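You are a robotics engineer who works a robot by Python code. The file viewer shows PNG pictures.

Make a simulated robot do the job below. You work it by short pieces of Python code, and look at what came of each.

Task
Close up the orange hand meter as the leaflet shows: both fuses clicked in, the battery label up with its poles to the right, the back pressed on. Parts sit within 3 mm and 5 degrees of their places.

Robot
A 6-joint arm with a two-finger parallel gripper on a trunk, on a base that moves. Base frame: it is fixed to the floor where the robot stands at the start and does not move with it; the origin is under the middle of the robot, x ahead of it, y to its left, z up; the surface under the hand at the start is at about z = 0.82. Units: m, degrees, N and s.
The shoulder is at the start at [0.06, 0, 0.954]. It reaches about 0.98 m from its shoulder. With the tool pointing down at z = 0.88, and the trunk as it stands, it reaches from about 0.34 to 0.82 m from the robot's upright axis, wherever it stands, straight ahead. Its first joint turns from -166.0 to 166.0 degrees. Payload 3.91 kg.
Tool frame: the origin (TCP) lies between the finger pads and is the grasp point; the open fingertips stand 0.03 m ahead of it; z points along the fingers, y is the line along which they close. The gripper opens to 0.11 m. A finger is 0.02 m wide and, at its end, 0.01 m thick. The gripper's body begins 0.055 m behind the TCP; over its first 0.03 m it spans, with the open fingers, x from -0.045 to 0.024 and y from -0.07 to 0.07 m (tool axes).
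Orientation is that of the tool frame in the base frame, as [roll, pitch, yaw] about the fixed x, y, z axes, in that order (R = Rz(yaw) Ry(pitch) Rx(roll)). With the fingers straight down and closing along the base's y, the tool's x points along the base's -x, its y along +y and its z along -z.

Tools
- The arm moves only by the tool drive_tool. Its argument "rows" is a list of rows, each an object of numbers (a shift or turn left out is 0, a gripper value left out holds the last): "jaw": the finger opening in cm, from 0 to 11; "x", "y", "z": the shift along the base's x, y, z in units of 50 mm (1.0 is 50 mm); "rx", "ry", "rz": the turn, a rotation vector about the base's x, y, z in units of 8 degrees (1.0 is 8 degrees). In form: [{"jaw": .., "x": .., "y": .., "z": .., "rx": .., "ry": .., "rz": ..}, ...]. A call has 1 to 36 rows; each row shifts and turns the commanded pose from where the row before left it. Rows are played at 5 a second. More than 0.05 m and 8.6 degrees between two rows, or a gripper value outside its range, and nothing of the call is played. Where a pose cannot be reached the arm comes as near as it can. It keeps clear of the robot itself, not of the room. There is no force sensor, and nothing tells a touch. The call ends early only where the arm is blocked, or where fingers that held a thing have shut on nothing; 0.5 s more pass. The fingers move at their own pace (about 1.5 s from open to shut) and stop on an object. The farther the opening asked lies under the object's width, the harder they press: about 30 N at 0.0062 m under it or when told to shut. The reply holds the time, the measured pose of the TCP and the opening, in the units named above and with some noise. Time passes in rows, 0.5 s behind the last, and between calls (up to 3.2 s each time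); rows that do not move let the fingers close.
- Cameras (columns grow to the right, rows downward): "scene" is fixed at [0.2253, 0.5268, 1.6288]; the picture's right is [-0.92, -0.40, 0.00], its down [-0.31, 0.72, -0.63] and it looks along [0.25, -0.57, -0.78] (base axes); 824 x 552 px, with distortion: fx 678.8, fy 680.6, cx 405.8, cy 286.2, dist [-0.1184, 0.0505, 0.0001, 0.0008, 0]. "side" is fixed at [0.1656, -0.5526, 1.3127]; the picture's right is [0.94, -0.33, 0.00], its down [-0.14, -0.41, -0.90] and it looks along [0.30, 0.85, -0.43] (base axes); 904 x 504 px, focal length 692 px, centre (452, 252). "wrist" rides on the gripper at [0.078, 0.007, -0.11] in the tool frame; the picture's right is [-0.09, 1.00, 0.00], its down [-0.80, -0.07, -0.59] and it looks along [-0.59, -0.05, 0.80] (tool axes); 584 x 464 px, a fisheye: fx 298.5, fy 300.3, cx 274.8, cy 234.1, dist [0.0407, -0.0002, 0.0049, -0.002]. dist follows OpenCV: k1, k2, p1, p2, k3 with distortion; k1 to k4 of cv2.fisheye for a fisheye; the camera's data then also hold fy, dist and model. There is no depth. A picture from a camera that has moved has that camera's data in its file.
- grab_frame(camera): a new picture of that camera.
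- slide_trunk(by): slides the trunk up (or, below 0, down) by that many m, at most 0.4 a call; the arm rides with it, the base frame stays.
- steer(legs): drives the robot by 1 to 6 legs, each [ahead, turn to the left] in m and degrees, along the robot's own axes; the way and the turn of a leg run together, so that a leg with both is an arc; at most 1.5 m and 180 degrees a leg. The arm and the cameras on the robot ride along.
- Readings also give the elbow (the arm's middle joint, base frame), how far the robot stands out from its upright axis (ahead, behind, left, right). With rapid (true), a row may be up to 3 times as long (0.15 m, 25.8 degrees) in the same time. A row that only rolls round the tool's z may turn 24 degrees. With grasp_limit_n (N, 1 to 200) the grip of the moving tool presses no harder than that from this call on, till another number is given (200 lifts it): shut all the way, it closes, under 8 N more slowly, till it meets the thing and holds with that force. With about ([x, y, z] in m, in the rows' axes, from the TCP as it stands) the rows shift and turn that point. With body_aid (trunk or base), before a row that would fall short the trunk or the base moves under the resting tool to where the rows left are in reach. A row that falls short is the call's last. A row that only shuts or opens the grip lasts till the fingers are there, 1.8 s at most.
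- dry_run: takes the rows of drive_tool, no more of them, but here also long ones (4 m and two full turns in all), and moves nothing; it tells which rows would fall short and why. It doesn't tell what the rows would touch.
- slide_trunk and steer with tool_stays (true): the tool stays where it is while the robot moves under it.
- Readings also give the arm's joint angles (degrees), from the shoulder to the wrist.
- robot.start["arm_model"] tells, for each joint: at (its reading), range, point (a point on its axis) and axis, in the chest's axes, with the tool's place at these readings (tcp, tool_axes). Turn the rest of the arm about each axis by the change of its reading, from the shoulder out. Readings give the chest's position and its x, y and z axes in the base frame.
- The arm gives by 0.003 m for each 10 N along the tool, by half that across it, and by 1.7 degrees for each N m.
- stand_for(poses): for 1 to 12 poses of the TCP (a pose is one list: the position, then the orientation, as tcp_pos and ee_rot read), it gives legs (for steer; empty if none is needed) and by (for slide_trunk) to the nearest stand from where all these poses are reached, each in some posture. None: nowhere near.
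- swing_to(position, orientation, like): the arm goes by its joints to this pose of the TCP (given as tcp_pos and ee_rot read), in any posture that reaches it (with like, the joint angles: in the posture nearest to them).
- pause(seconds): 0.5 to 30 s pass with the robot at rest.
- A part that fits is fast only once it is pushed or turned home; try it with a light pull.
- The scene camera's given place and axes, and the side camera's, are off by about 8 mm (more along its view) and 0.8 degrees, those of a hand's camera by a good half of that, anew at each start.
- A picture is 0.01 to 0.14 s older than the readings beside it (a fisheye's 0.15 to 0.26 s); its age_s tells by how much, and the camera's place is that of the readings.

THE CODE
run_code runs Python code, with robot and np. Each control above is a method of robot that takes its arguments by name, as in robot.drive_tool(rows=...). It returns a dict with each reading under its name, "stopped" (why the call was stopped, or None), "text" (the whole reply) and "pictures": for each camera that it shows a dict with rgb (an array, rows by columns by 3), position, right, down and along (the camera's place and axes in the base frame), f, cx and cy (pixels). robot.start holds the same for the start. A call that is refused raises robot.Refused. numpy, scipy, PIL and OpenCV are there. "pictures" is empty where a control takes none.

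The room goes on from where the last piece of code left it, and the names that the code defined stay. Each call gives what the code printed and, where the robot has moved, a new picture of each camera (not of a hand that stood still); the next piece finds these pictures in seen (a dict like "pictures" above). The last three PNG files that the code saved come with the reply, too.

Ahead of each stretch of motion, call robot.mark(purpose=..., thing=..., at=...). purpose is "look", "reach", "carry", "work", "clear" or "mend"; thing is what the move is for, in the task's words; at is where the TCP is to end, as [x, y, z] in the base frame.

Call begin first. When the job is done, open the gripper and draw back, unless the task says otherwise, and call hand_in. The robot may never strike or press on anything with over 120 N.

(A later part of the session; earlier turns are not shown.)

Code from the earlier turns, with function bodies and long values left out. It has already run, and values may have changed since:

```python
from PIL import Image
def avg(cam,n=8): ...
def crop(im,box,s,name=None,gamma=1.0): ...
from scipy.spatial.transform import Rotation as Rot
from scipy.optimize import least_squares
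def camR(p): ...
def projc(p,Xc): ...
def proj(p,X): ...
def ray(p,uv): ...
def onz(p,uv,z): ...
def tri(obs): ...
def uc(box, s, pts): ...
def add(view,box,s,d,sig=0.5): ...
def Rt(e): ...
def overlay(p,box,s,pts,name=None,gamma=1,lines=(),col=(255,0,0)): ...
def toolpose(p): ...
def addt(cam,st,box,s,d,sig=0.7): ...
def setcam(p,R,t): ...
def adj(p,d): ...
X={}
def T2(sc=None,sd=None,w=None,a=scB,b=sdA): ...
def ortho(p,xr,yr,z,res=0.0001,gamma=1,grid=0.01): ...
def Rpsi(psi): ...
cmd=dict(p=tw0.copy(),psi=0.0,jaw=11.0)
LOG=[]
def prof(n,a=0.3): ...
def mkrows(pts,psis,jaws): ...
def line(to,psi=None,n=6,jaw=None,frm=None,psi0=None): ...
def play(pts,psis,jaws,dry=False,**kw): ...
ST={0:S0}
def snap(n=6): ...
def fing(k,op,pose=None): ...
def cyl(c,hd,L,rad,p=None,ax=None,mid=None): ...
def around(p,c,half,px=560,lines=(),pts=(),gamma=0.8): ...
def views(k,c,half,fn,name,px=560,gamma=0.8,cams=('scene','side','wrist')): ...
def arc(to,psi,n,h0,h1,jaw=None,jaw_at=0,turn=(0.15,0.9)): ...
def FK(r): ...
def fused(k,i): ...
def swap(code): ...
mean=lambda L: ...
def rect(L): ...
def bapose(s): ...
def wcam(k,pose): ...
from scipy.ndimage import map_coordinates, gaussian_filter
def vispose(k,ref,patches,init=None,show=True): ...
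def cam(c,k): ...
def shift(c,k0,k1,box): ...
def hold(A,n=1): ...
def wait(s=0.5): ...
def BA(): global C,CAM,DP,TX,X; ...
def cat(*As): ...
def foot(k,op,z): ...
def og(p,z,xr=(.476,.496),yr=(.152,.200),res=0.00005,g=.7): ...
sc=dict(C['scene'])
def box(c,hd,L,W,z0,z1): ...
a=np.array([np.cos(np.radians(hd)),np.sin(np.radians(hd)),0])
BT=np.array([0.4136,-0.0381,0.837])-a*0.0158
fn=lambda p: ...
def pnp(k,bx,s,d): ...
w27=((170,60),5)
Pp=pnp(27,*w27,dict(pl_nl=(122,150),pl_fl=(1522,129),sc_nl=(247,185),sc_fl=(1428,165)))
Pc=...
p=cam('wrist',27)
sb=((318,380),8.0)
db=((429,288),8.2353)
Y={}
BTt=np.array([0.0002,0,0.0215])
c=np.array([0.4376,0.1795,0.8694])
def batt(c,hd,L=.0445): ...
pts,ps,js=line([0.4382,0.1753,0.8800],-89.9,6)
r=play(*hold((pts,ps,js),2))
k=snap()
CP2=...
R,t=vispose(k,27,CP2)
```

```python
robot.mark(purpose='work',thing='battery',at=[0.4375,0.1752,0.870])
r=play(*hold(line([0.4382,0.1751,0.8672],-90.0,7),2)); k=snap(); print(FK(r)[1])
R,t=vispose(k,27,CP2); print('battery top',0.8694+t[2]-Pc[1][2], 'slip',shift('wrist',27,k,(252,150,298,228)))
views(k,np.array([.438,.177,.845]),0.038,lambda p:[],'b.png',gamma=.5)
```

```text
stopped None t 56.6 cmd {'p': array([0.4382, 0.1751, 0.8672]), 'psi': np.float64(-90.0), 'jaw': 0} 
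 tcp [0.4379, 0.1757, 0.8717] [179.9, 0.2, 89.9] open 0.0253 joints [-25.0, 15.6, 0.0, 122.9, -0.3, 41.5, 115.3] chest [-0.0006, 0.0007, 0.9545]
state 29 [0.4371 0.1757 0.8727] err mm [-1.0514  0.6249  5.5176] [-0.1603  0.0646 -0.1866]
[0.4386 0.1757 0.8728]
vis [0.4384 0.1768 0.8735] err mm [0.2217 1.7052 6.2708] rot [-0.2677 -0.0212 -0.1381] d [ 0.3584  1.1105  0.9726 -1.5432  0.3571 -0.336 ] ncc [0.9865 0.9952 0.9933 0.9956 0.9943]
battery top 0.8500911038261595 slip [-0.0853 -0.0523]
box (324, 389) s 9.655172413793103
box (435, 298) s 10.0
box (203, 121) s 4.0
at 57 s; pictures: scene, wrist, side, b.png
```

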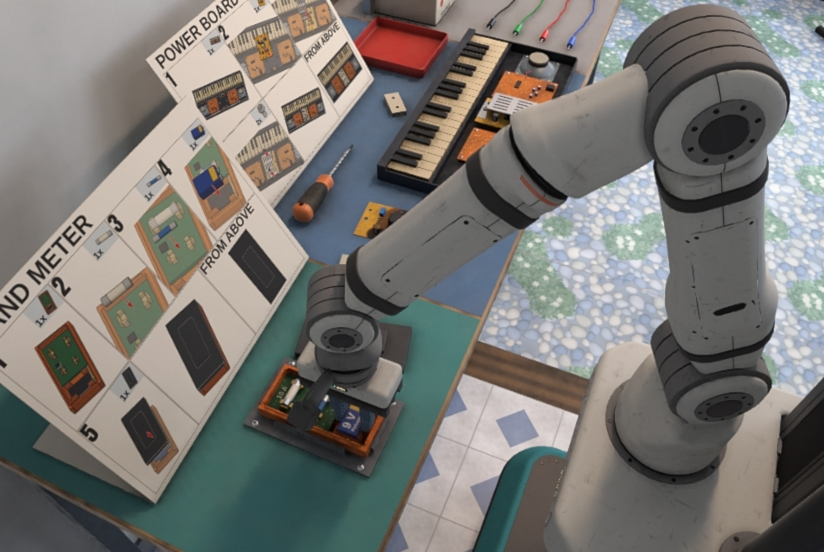

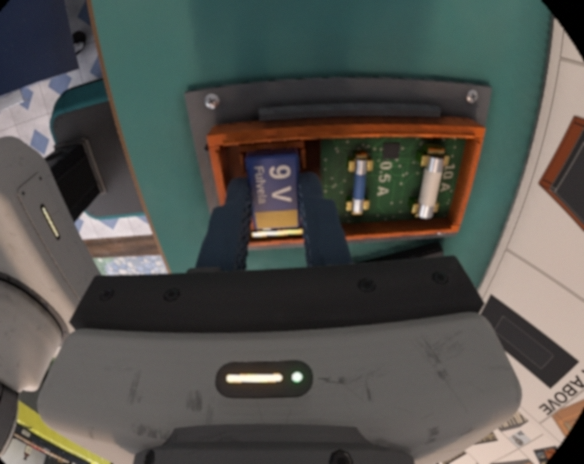

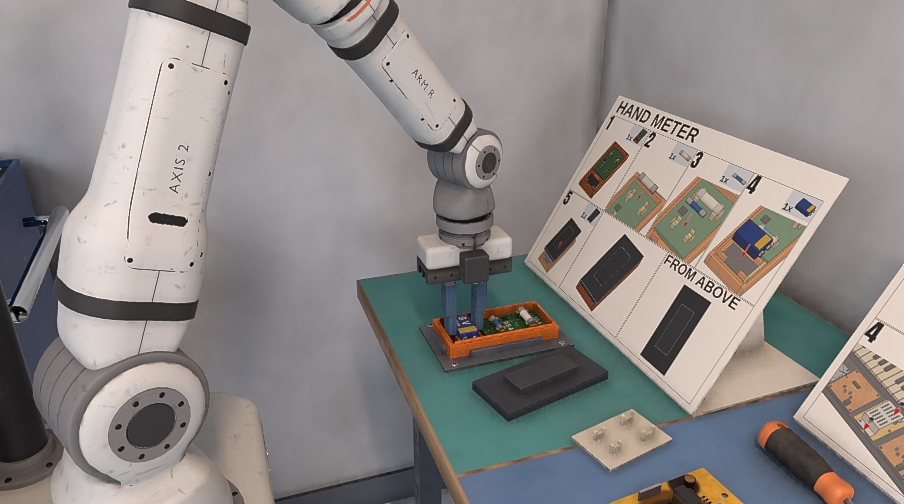

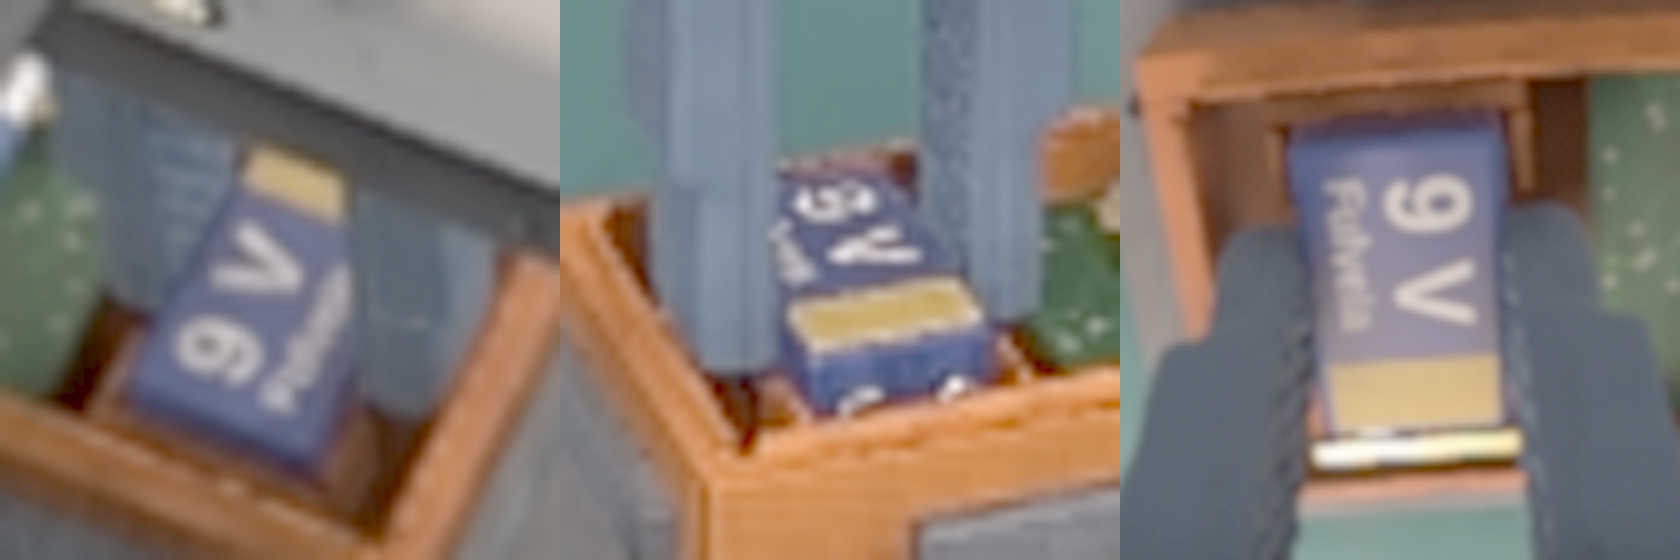

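```python
r=play(*hold(line([0.4383,0.1752,0.8755],-90.0,3),3)); k=snap(); print(FK(r)[1])
R,t=vispose(k,27,CP2)
for nm,c_,b in (('hand','side',(420,245,500,275)),('pcb','side',(490,312,540,330)),('farcorner','side',(544,315,562,332)),('nearcorner','side',(446,340,468,354)),('batt','side',(456,322,479,336)),
  ('w batt','wrist',(252,160,298,226)),('w corner','wrist',(205,124,240,160)),('w gold','wrist',(252,229,303,243)),('w fuse','wrist',(343,148,376,220)),('w screw','wrist',(200,90,225,112))):
    print(nm,shift(c_,29,k,b))
views(k,np.array([.438,.177,.845]),0.038,lambda p:[],'b.png',gamma=.5)
```

```text
stopped None t 57.9 cmd {'p': array([0.4383, 0.1752, 0.8755]), 'psi': np.float64(-90.0), 'jaw': 0} 
 tcp [0.4378, 0.1749, 0.8752] [179.9, 0.1, 89.9] open 0.0253 joints [-24.9, 15.3, 0.0, 122.9, -0.2, 41.8, 115.2] chest [0.0003, 0.0003, 0.9536]
state 30 [0.4375 0.1747 0.875 ] err mm [-0.7939 -0.5378 -0.5127] [-0.1444 -0.0053 -0.2431]
[0.4382 0.175  0.8741]
vis [0.4388 0.1763 0.8753] err mm [ 0.4922  1.1198 -0.2125] rot [-0.1583 -0.0464 -0.2182] d [ 0.8561  1.4521  0.7052 -0.6525  0.1599 -0.9646] ncc [0.9904 0.9976 0.995  0.9964 0.9936]
hand [ 0.4066 -1.4684]
pcb [-0.0617 -0.0647]
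farcorner [-0.0391 -0.0195]
nearcorner [0.2228 0.2242]
batt [ 0.4694 -1.2292]
w batt [-0.0401  0.0185]
w corner [-0.2428 -1.5651]
w gold [-0.0741 -2.4769]
w fuse [-1.3442 -2.1978]
w screw [-0.1725 -1.1236]
box (324, 389) s 9.655172413793103
box (435, 298) s 10.0
box (203, 120) s 4.057971014492754
at 58 s; pictures: scene, wrist, side, b.png
```

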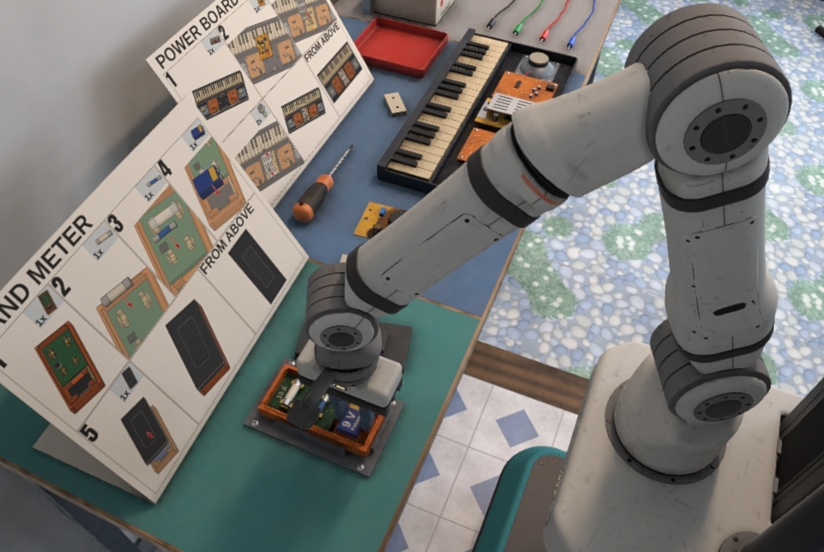

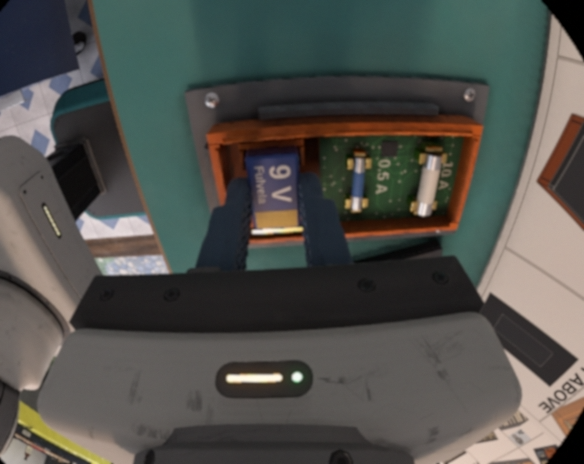

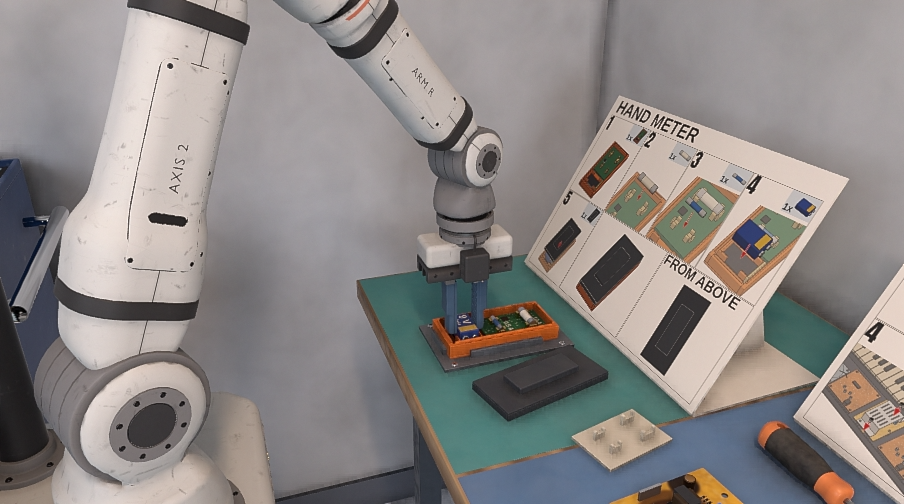

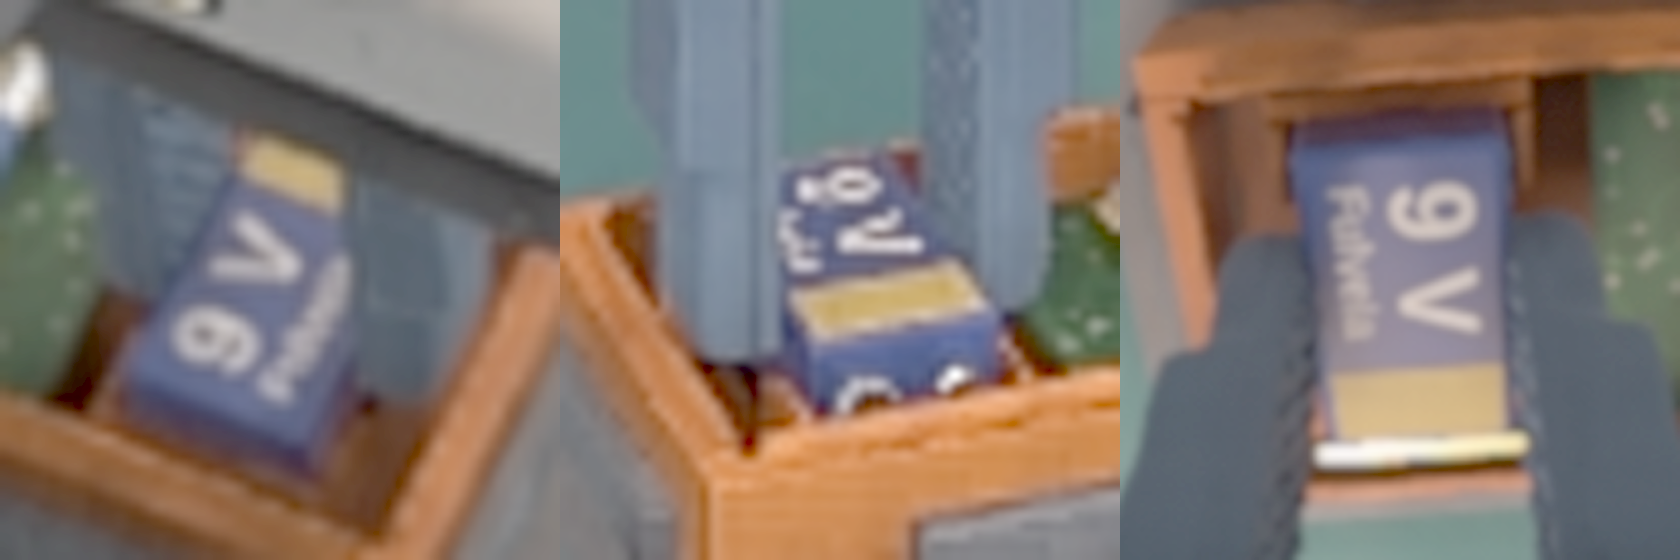

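```python
r=play(*hold(line([0.4381,0.1752,0.8635],-90.0,5),2)); k=snap(); print(FK(r)[1])
R,t=vispose(k,27,CP2)
for nm,c_,b in (('hand','side',(420,245,500,275)),('batt','side',(456,322,479,336)),('w batt','wrist',(252,160,298,226)),('w gold','wrist',(252,229,303,243))):
    print(nm,shift(c_,29,k,b))
BK=np.array([0.4947,0.0605,0.8306]); 
fnb=lambda p:box(BK,13.35,.152,.071,.8205,.8306)+box(BK,13.35,.089,.034,.8306,.8402)
views(0,BK,0.095,fnb,'a.png',gamma=.5,px=850,cams=('scene','side'))
overlay(cam('wrist',16),(300,40,540,280),5,[],'b.png',0.5,fnb(0));
```

```text
stopped None t 59.4 cmd {'p': array([0.4381, 0.1752, 0.8635]), 'psi': np.float64(-90.0), 'jaw': 0} 
 tcp [0.4382, 0.1752, 0.8713] [179.8, 0.2, 89.9] open 0.0253 joints [-24.9, 15.7, 0.0, 122.9, -0.3, 41.4, 115.3] chest [-0.0009, -0.0009, 0.9544]
state 31 [0.4377 0.1751 0.8723] err mm [-0.4261 -0.1086  8.8267] [-0.1839 -0.1239 -0.2871]
[0.4391 0.1751 0.872 ]
vis [0.439  0.1766 0.8733] err mm [0.8563 1.3911 9.803 ] rot [-0.2241 -0.1225 -0.3073] d [ 0.4368  1.4645  1.417  -0.6439  0.2633 -2.1261] ncc [0.9894 0.9966 0.9933 0.9961 0.9947]
hand [0.3675 0.1369]
batt [0.5944 0.0296]
w batt [-0.0083  0.0508]
w gold [-0.3007  0.0027]
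box (285, 271) s 6.25
box (463, 299) s 5.51948051948052
at 59 s; pictures: scene, wrist, side, a.png, b.png
```

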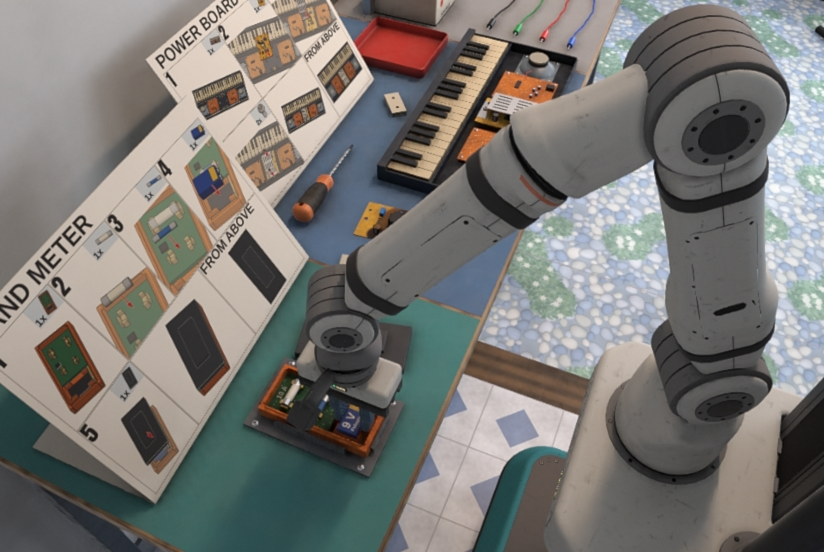

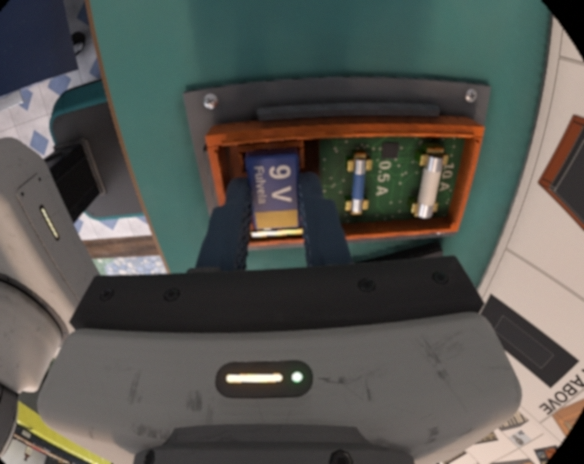

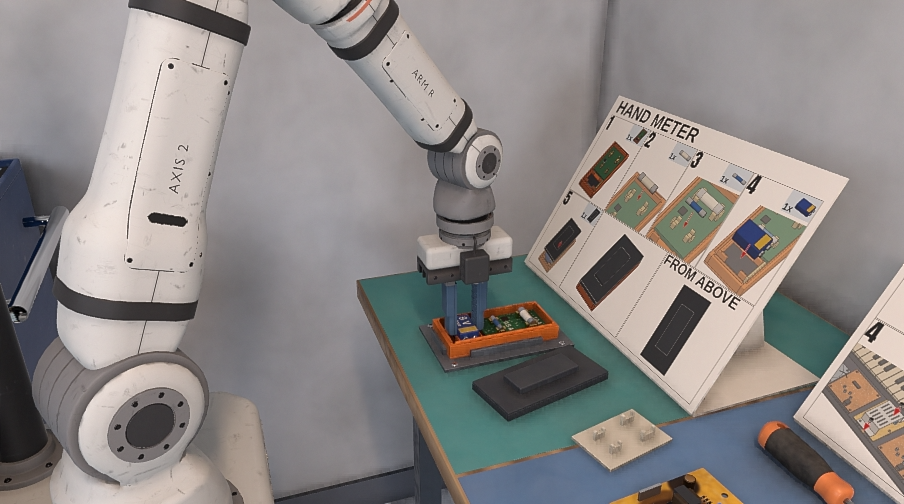

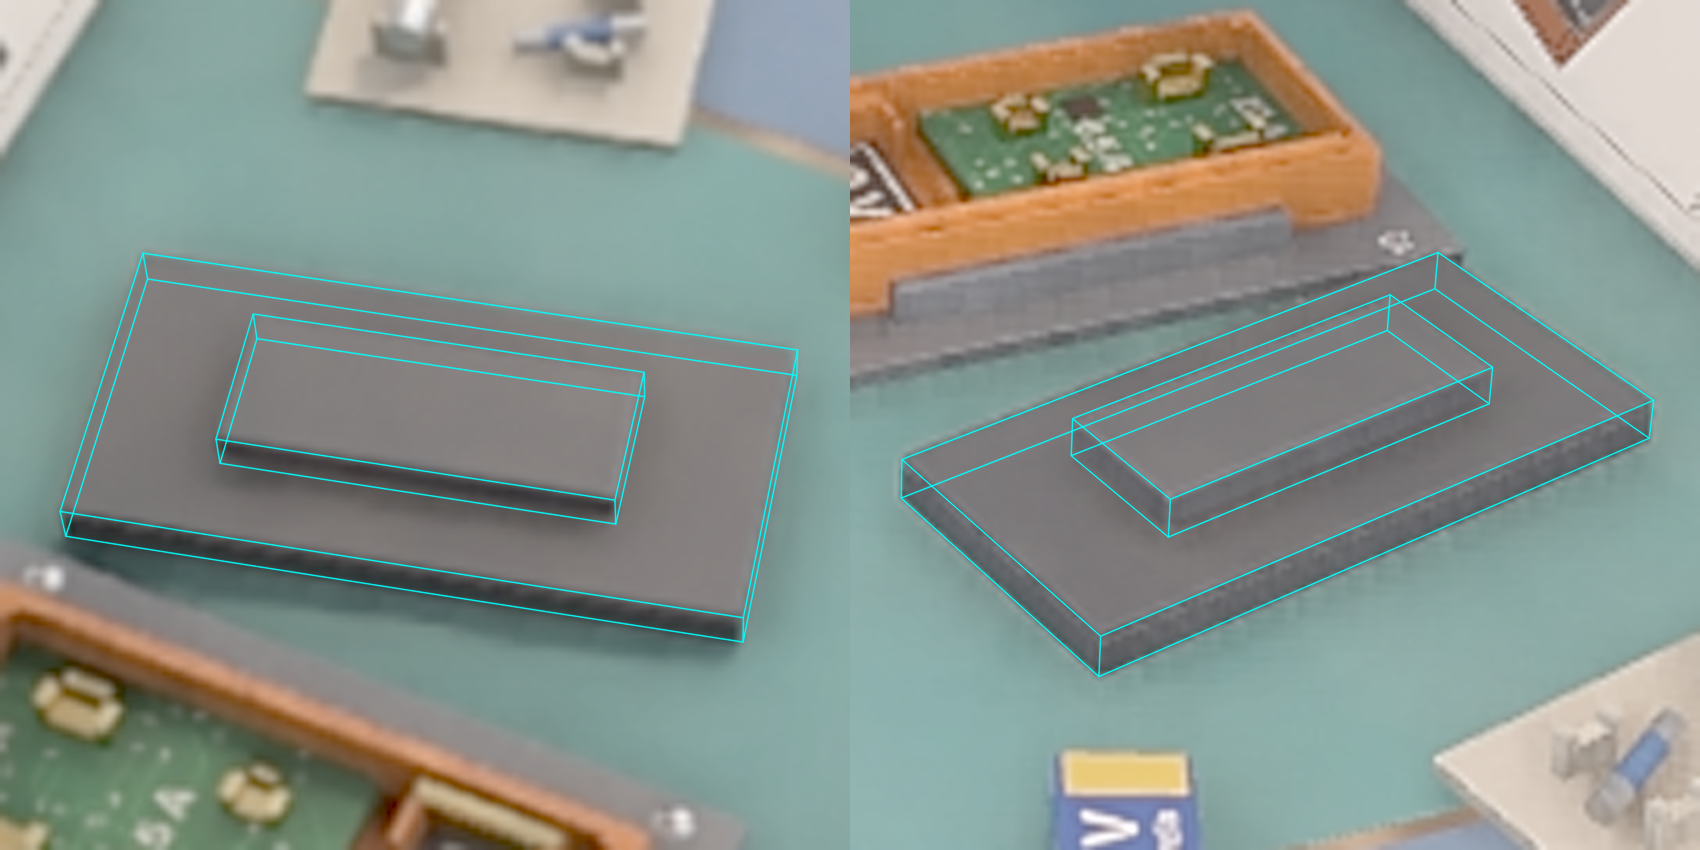

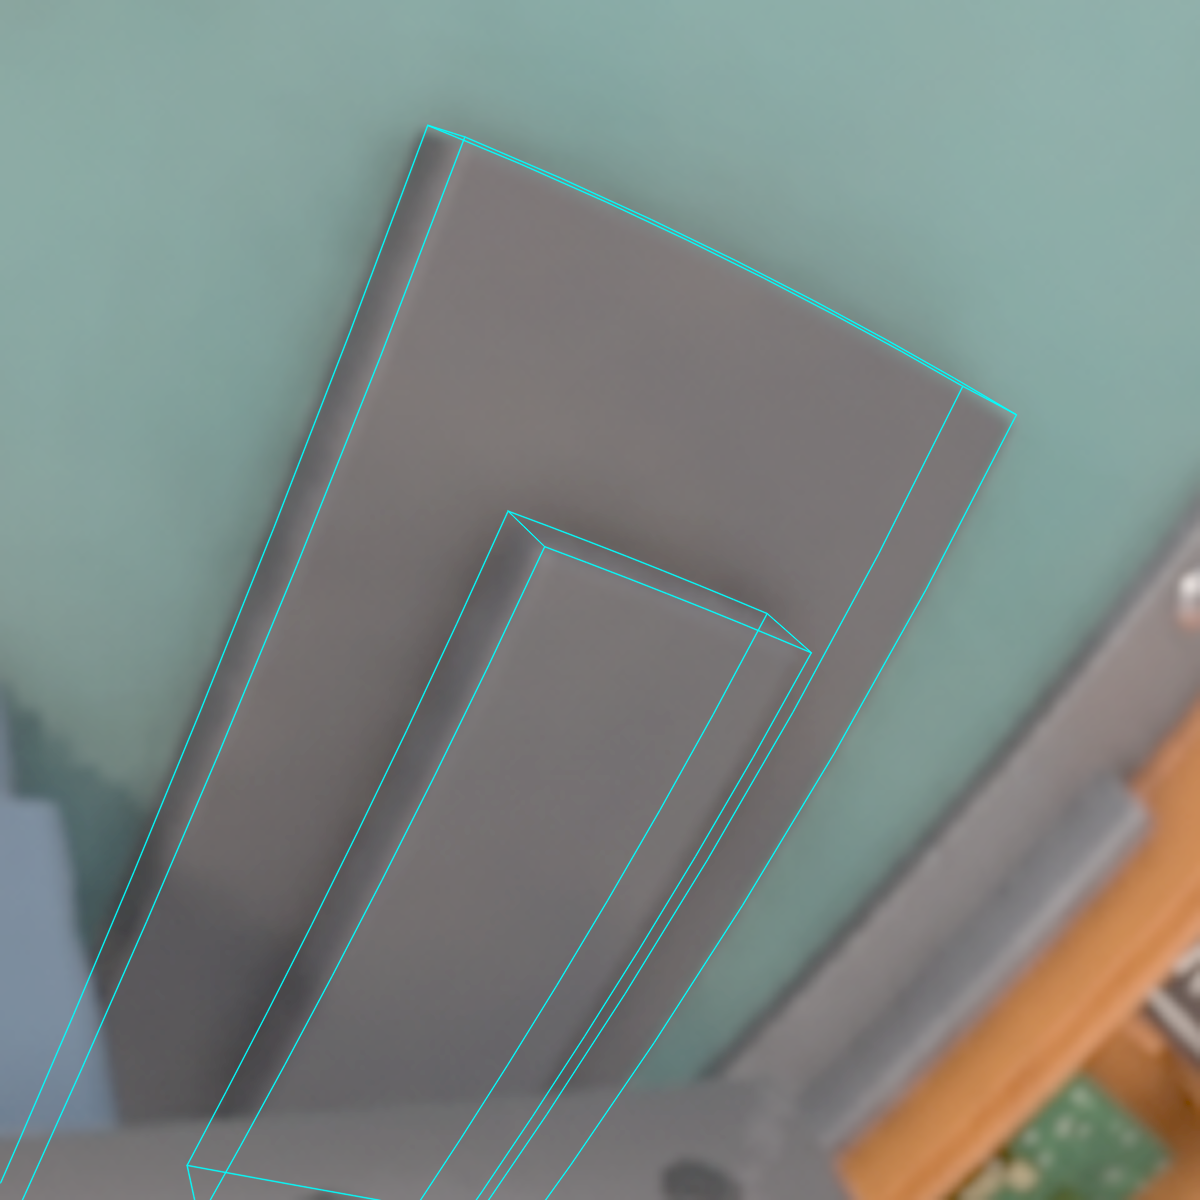

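```python
robot.mark(purpose='clear',thing='battery',at=[0.438,0.1752,0.8725])
A=line([0.4381,0.1752,0.8725],-90,3)
r=play(*cat(A,([A[0][-1]],[-90],[2.95])))
robot.mark(purpose='reach',thing='back',at=[0.4947,0.0604,0.863])
A=hold(arc([0.4950,0.0603,0.8638],13.35,20,0.05,0.06,jaw=4.8,jaw_at=5,turn=(0.2,0.95)),2)
print(np.c_[np.array(A[0]),A[1]])
play(*A,dry=True); r=play(*A); k=snap(); print(FK(r)[1])
ST[k]['pose']=fused(k,len(LOG)-1)
overlay(cam('wrist',k),(150,10,560,280),4,[],'a.png',0.5,fnb(0))
views(k,BK+[0,0,.005],0.05,lambda p:fing(k,.048),'b.png',gamma=.5,px=800,cams=('scene','side'))
views(k,np.array([.482,.1757,.843]),0.085,lambda p:[],'c.png',gamma=.6,px=850,cams=('scene','side'))
```

```text
stopped None t 60.5 cmd {'p': array([0.4381, 0.1752, 0.8725]), 'psi': -90, 'jaw': 2.95} 
 tcp [0.4371, 0.1746, 0.8725] [179.8, 0.2, 89.9] open 0.0292 joints [-25.0, 15.3, 0.0, 123.2, -0.3, 41.4, 115.3] chest [-0.0003, 0.0001, 0.9533]
[[  0.4381   0.1752   0.8738 -90.    ]
 [  0.4381   0.1752   0.8775 -90.    ]
 [  0.4383   0.1749   0.8837 -90.    ]
 [  0.4391   0.1732   0.8917 -90.    ]
 [  0.4415   0.1684   0.9001 -87.9206]
 [  0.4456   0.16     0.9065 -82.2395]
 [  0.4508   0.1495   0.9107 -74.4791]
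 [  0.4564   0.1381   0.9132 -66.4448]
 [  0.4622   0.1266   0.9144 -58.4106]
 [  0.468    0.1149   0.9145 -50.3764]
 [  0.4737   0.1033   0.9135 -42.3421]
 [  0.4794   0.0918   0.9112 -34.3079]
 [  0.4849   0.0808   0.9073 -26.2736]
 [  0.4896   0.0712   0.9012 -18.2394]
 [  0.4929   0.0645   0.8925 -10.2052]
 [  0.4945   0.0614   0.8831  -2.1709]
 [  0.4949   0.0605   0.875    5.5895]
 [  0.495    0.0603   0.8688  11.2706]
 [  0.495    0.0603   0.8651  13.35  ]
 [  0.495    0.0603   0.8638  13.35  ]
 [  0.495    0.0603   0.8638  13.35  ]
 [  0.495    0.0603   0.8638  13.35  ]]
22 0.2598850810862937 1.0042792260935993
every row is in reach
stopped None t 65.0 cmd {'p': array([0.495 , 0.0603, 0.8638]), 'psi': np.float64(13.349999999999994), 'jaw': 4.8} 
 tcp [0.4944, 0.061, 0.8637] [180.0, -0.1, -166.6] open 0.0483 joints [-7.9, 19.0, 0.0, 119.5, 0.1, 41.7, -5.7] chest [-0.0003, 0.0001, 0.9534]
state 32 [0.4931 0.0616 0.8637] err mm [-1.8552  1.2905 -0.0672] [0.0444 0.0501 0.1715]
[0.4946 0.0606 0.8625]
box (317, 301) s 11.11111111111111
box (501, 332) s 10.0
box (258, 341) s 6.538461538461538
box (431, 259) s 6.746031746031746
at 65 s; pictures: scene, wrist, side, a.png, b.png, c.png
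```

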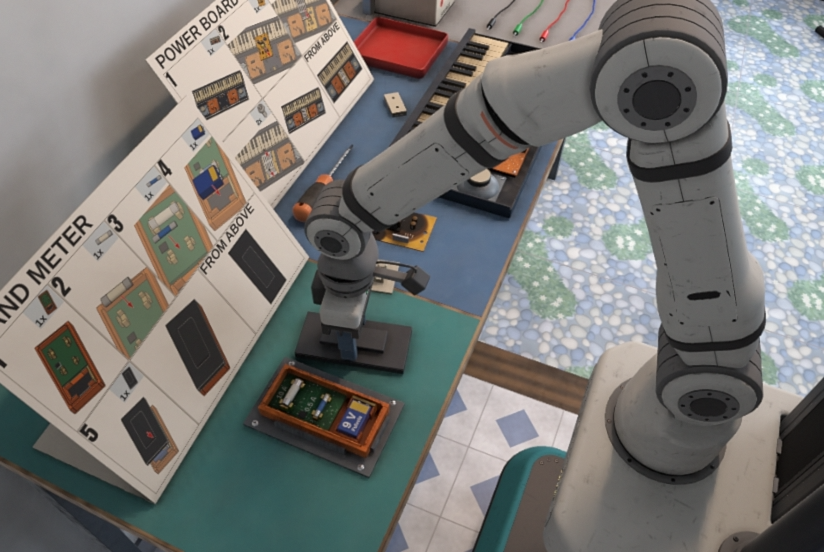

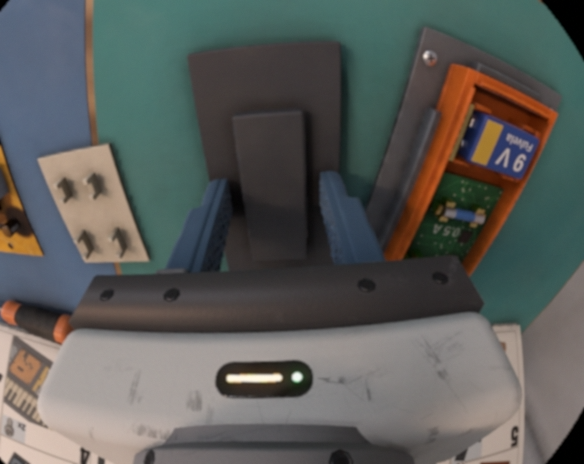

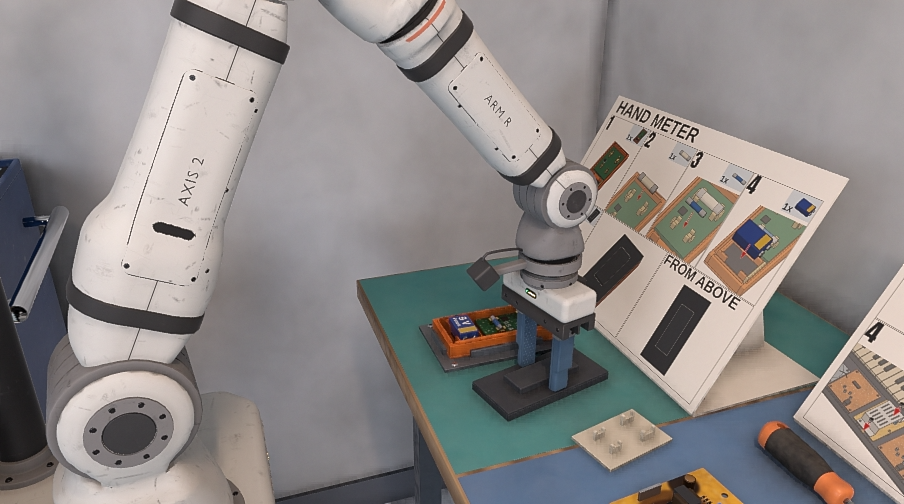

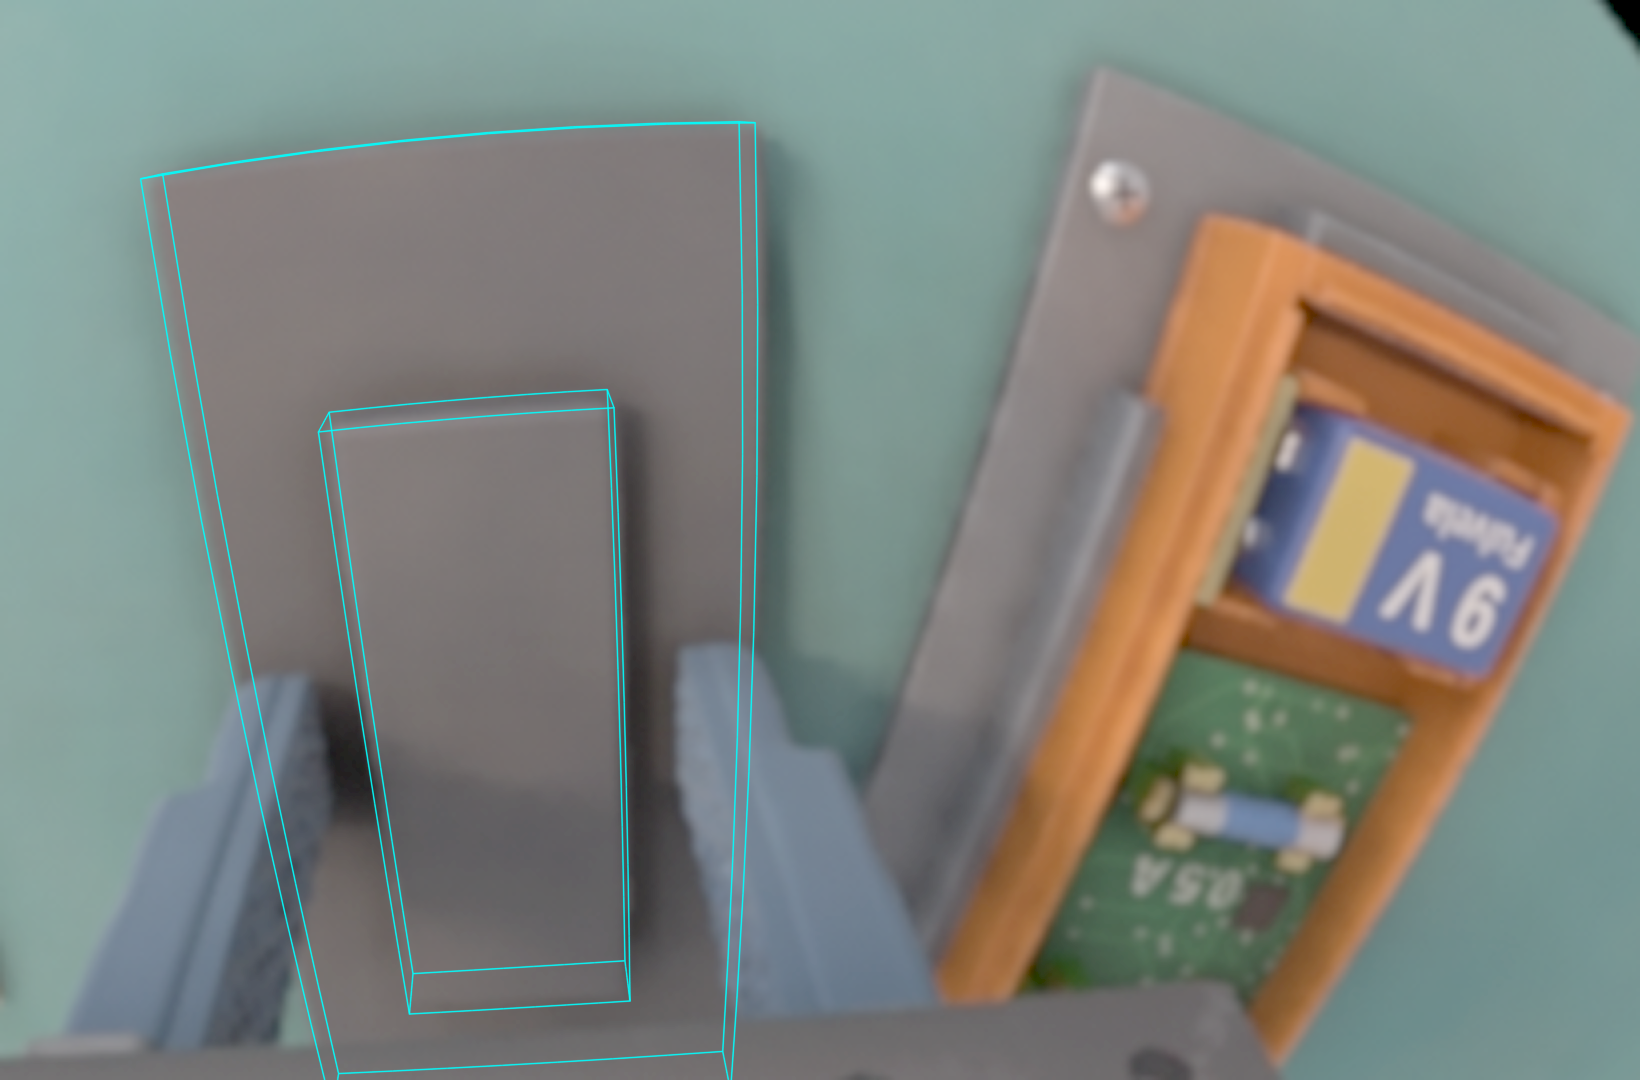

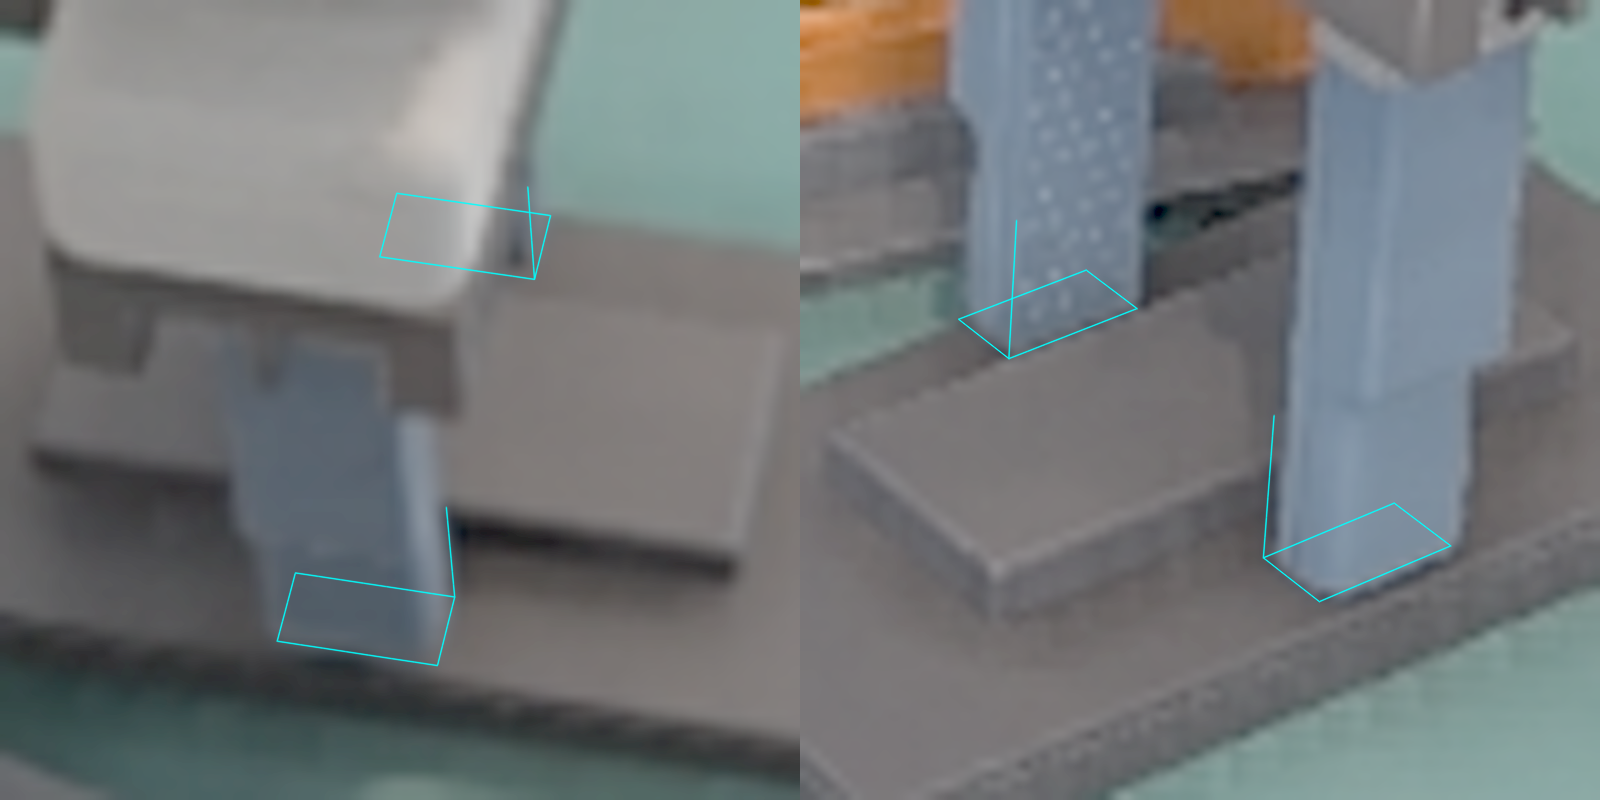

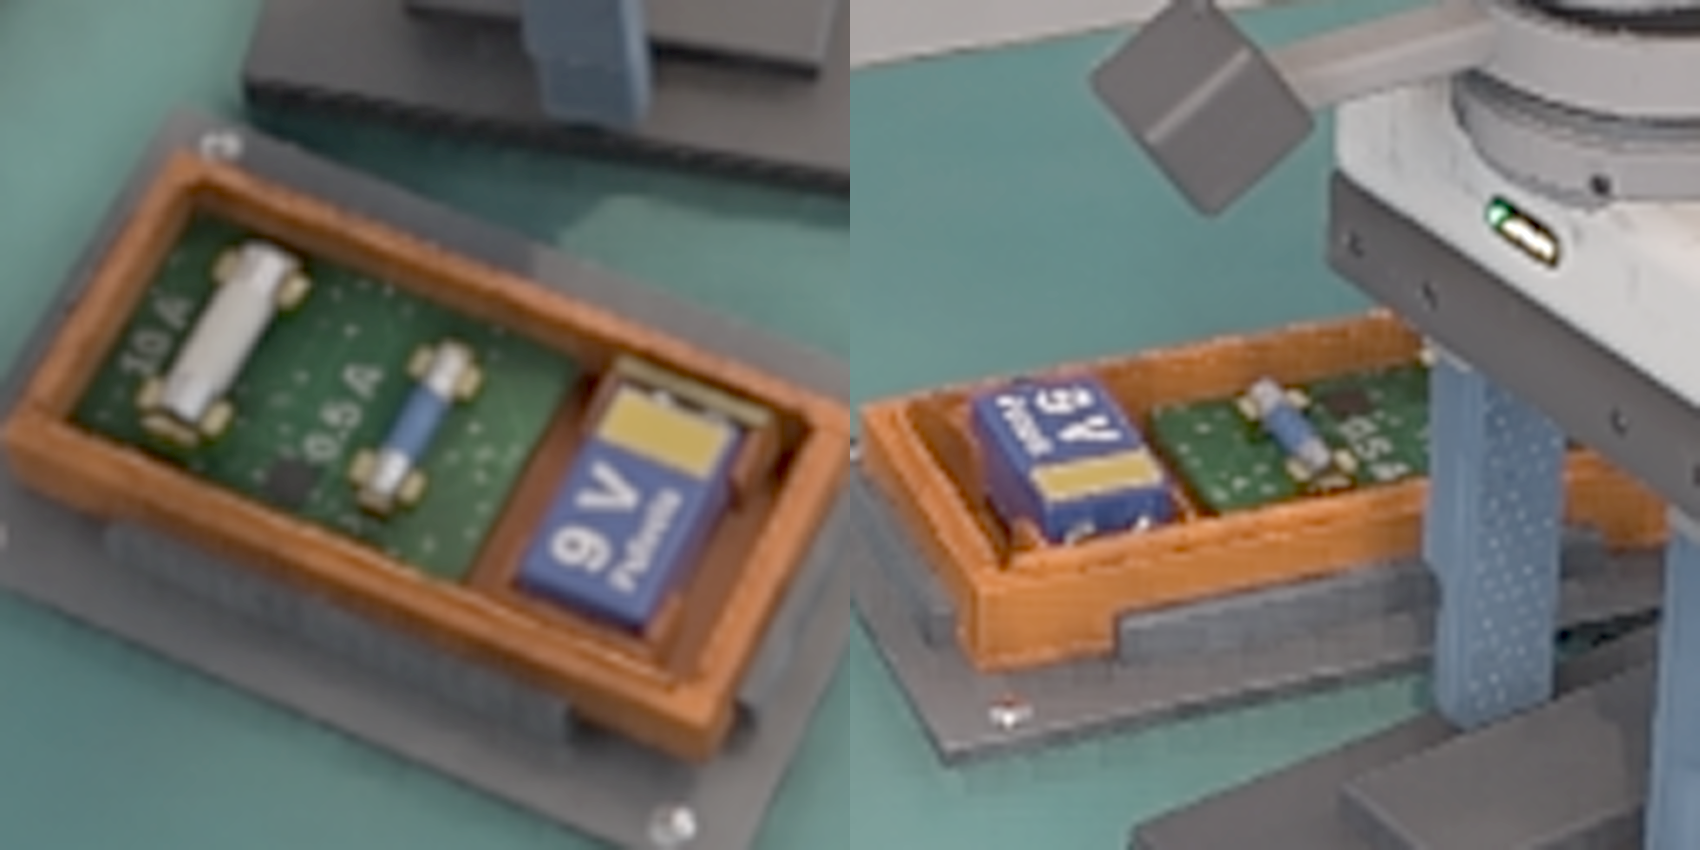

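```python
g=cmd['p']+[0,0,-0.001]
r=play([g,g,g],[13.3]*3,[None,0,0],grasp_limit_n=40); k=snap(); print(FK(r)[1])
ST[k]['pose']=fused(k,len(LOG)-1)
overlay(cam('wrist',k),(150,10,560,280),4,[],'a.png',0.5,fnb(0))
# case displacement from the scene picture
def caseshift(k,patches):
    g0=gaussian_filter(sc['rgb'].astype(float)@[.5,.35,.15],.6); g1=gaussian_filter(ST[k]['scene']['rgb'].astype(float)@[.5,.35,.15],.6)
    PT=[]
    for x,y,z,hx,hy in patches:
        a,b=np.meshgrid(np.arange(-hx,hx,.0007),np.arange(-hy,hy,.0007)); PT.append(np.c_[x+a.ravel(),y+b.ravel(),np.full(a.size,z)])
    def samp(g,Q):
        u=proj(sc,Q); v=map_coordinates(g,[u[:,1],u[:,0]],order=1); v=v-v.mean(); return v/np.linalg.norm(v)
    c0=np.array([.4824,.1757,0]); T=[samp(g0,Q) for Q in PT]
    f=lambda d:np.concatenate([samp(g1,(Q-c0)@Rot.from_euler('z',d[2],degrees=True).as_matrix().T+c0+[d[0]/1e3,d[1]/1e3,0])-a for Q,a in zip(PT,T)])
    return least_squares(f,np.zeros(3)).x
CS=[(*X[n],.005,.005) for n in('cs_fr','cs_nr','cs_nl','cs_fl')]+[(.505,.178,.835,.009,.018),(.472,.177,.835,.006,.018)]
print('case shift',caseshift(k,CS),'plate',caseshift(k,[(*X[n],.005,.005) for n in('pl_nr','pl_nl','pl_fl')]))
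c=np.array([0.4850,0.1754,0.8417]); cb=np.array([0.5279,0.1756,0.8437])
Image.fromarray(np.hstack([around(p,(c+cb)/2,0.04,850,cyl(c,90,.032,.00315,p,mid=.0145)+cyl(cb,90,.038,.00515,p,mid=.022),gamma=.6) for p in (cam('scene',k),cam('side',31))])).save('b.png')
```

```text
stopped None t 66.1 cmd {'p': array([0.495 , 0.0603, 0.8628]), 'psi': 13.3, 'jaw': 0} 
 tcp [0.4949, 0.0607, 0.8624] [180.0, 0.0, -166.6] open 0.0328 joints [-7.8, 19.1, 0.0, 119.4, 0.2, 41.6, -5.8] chest [-0.0004, 0.0001, 0.9534]
state 33 [0.4942 0.0612 0.8625] err mm [-0.7734  0.9291 -0.2758] [0.0859 0.0627 0.191 ]
[0.4956 0.0602 0.8622]
case shift [-0.3273 -0.2577  0.2808] plate [-0.0632 -0.044  -0.0128]
box (276, 369) s 14.166666666666666
box (482, 290) s 14.655172413793103
at 66 s; pictures: scene, wrist, side, a.png, b.png
```

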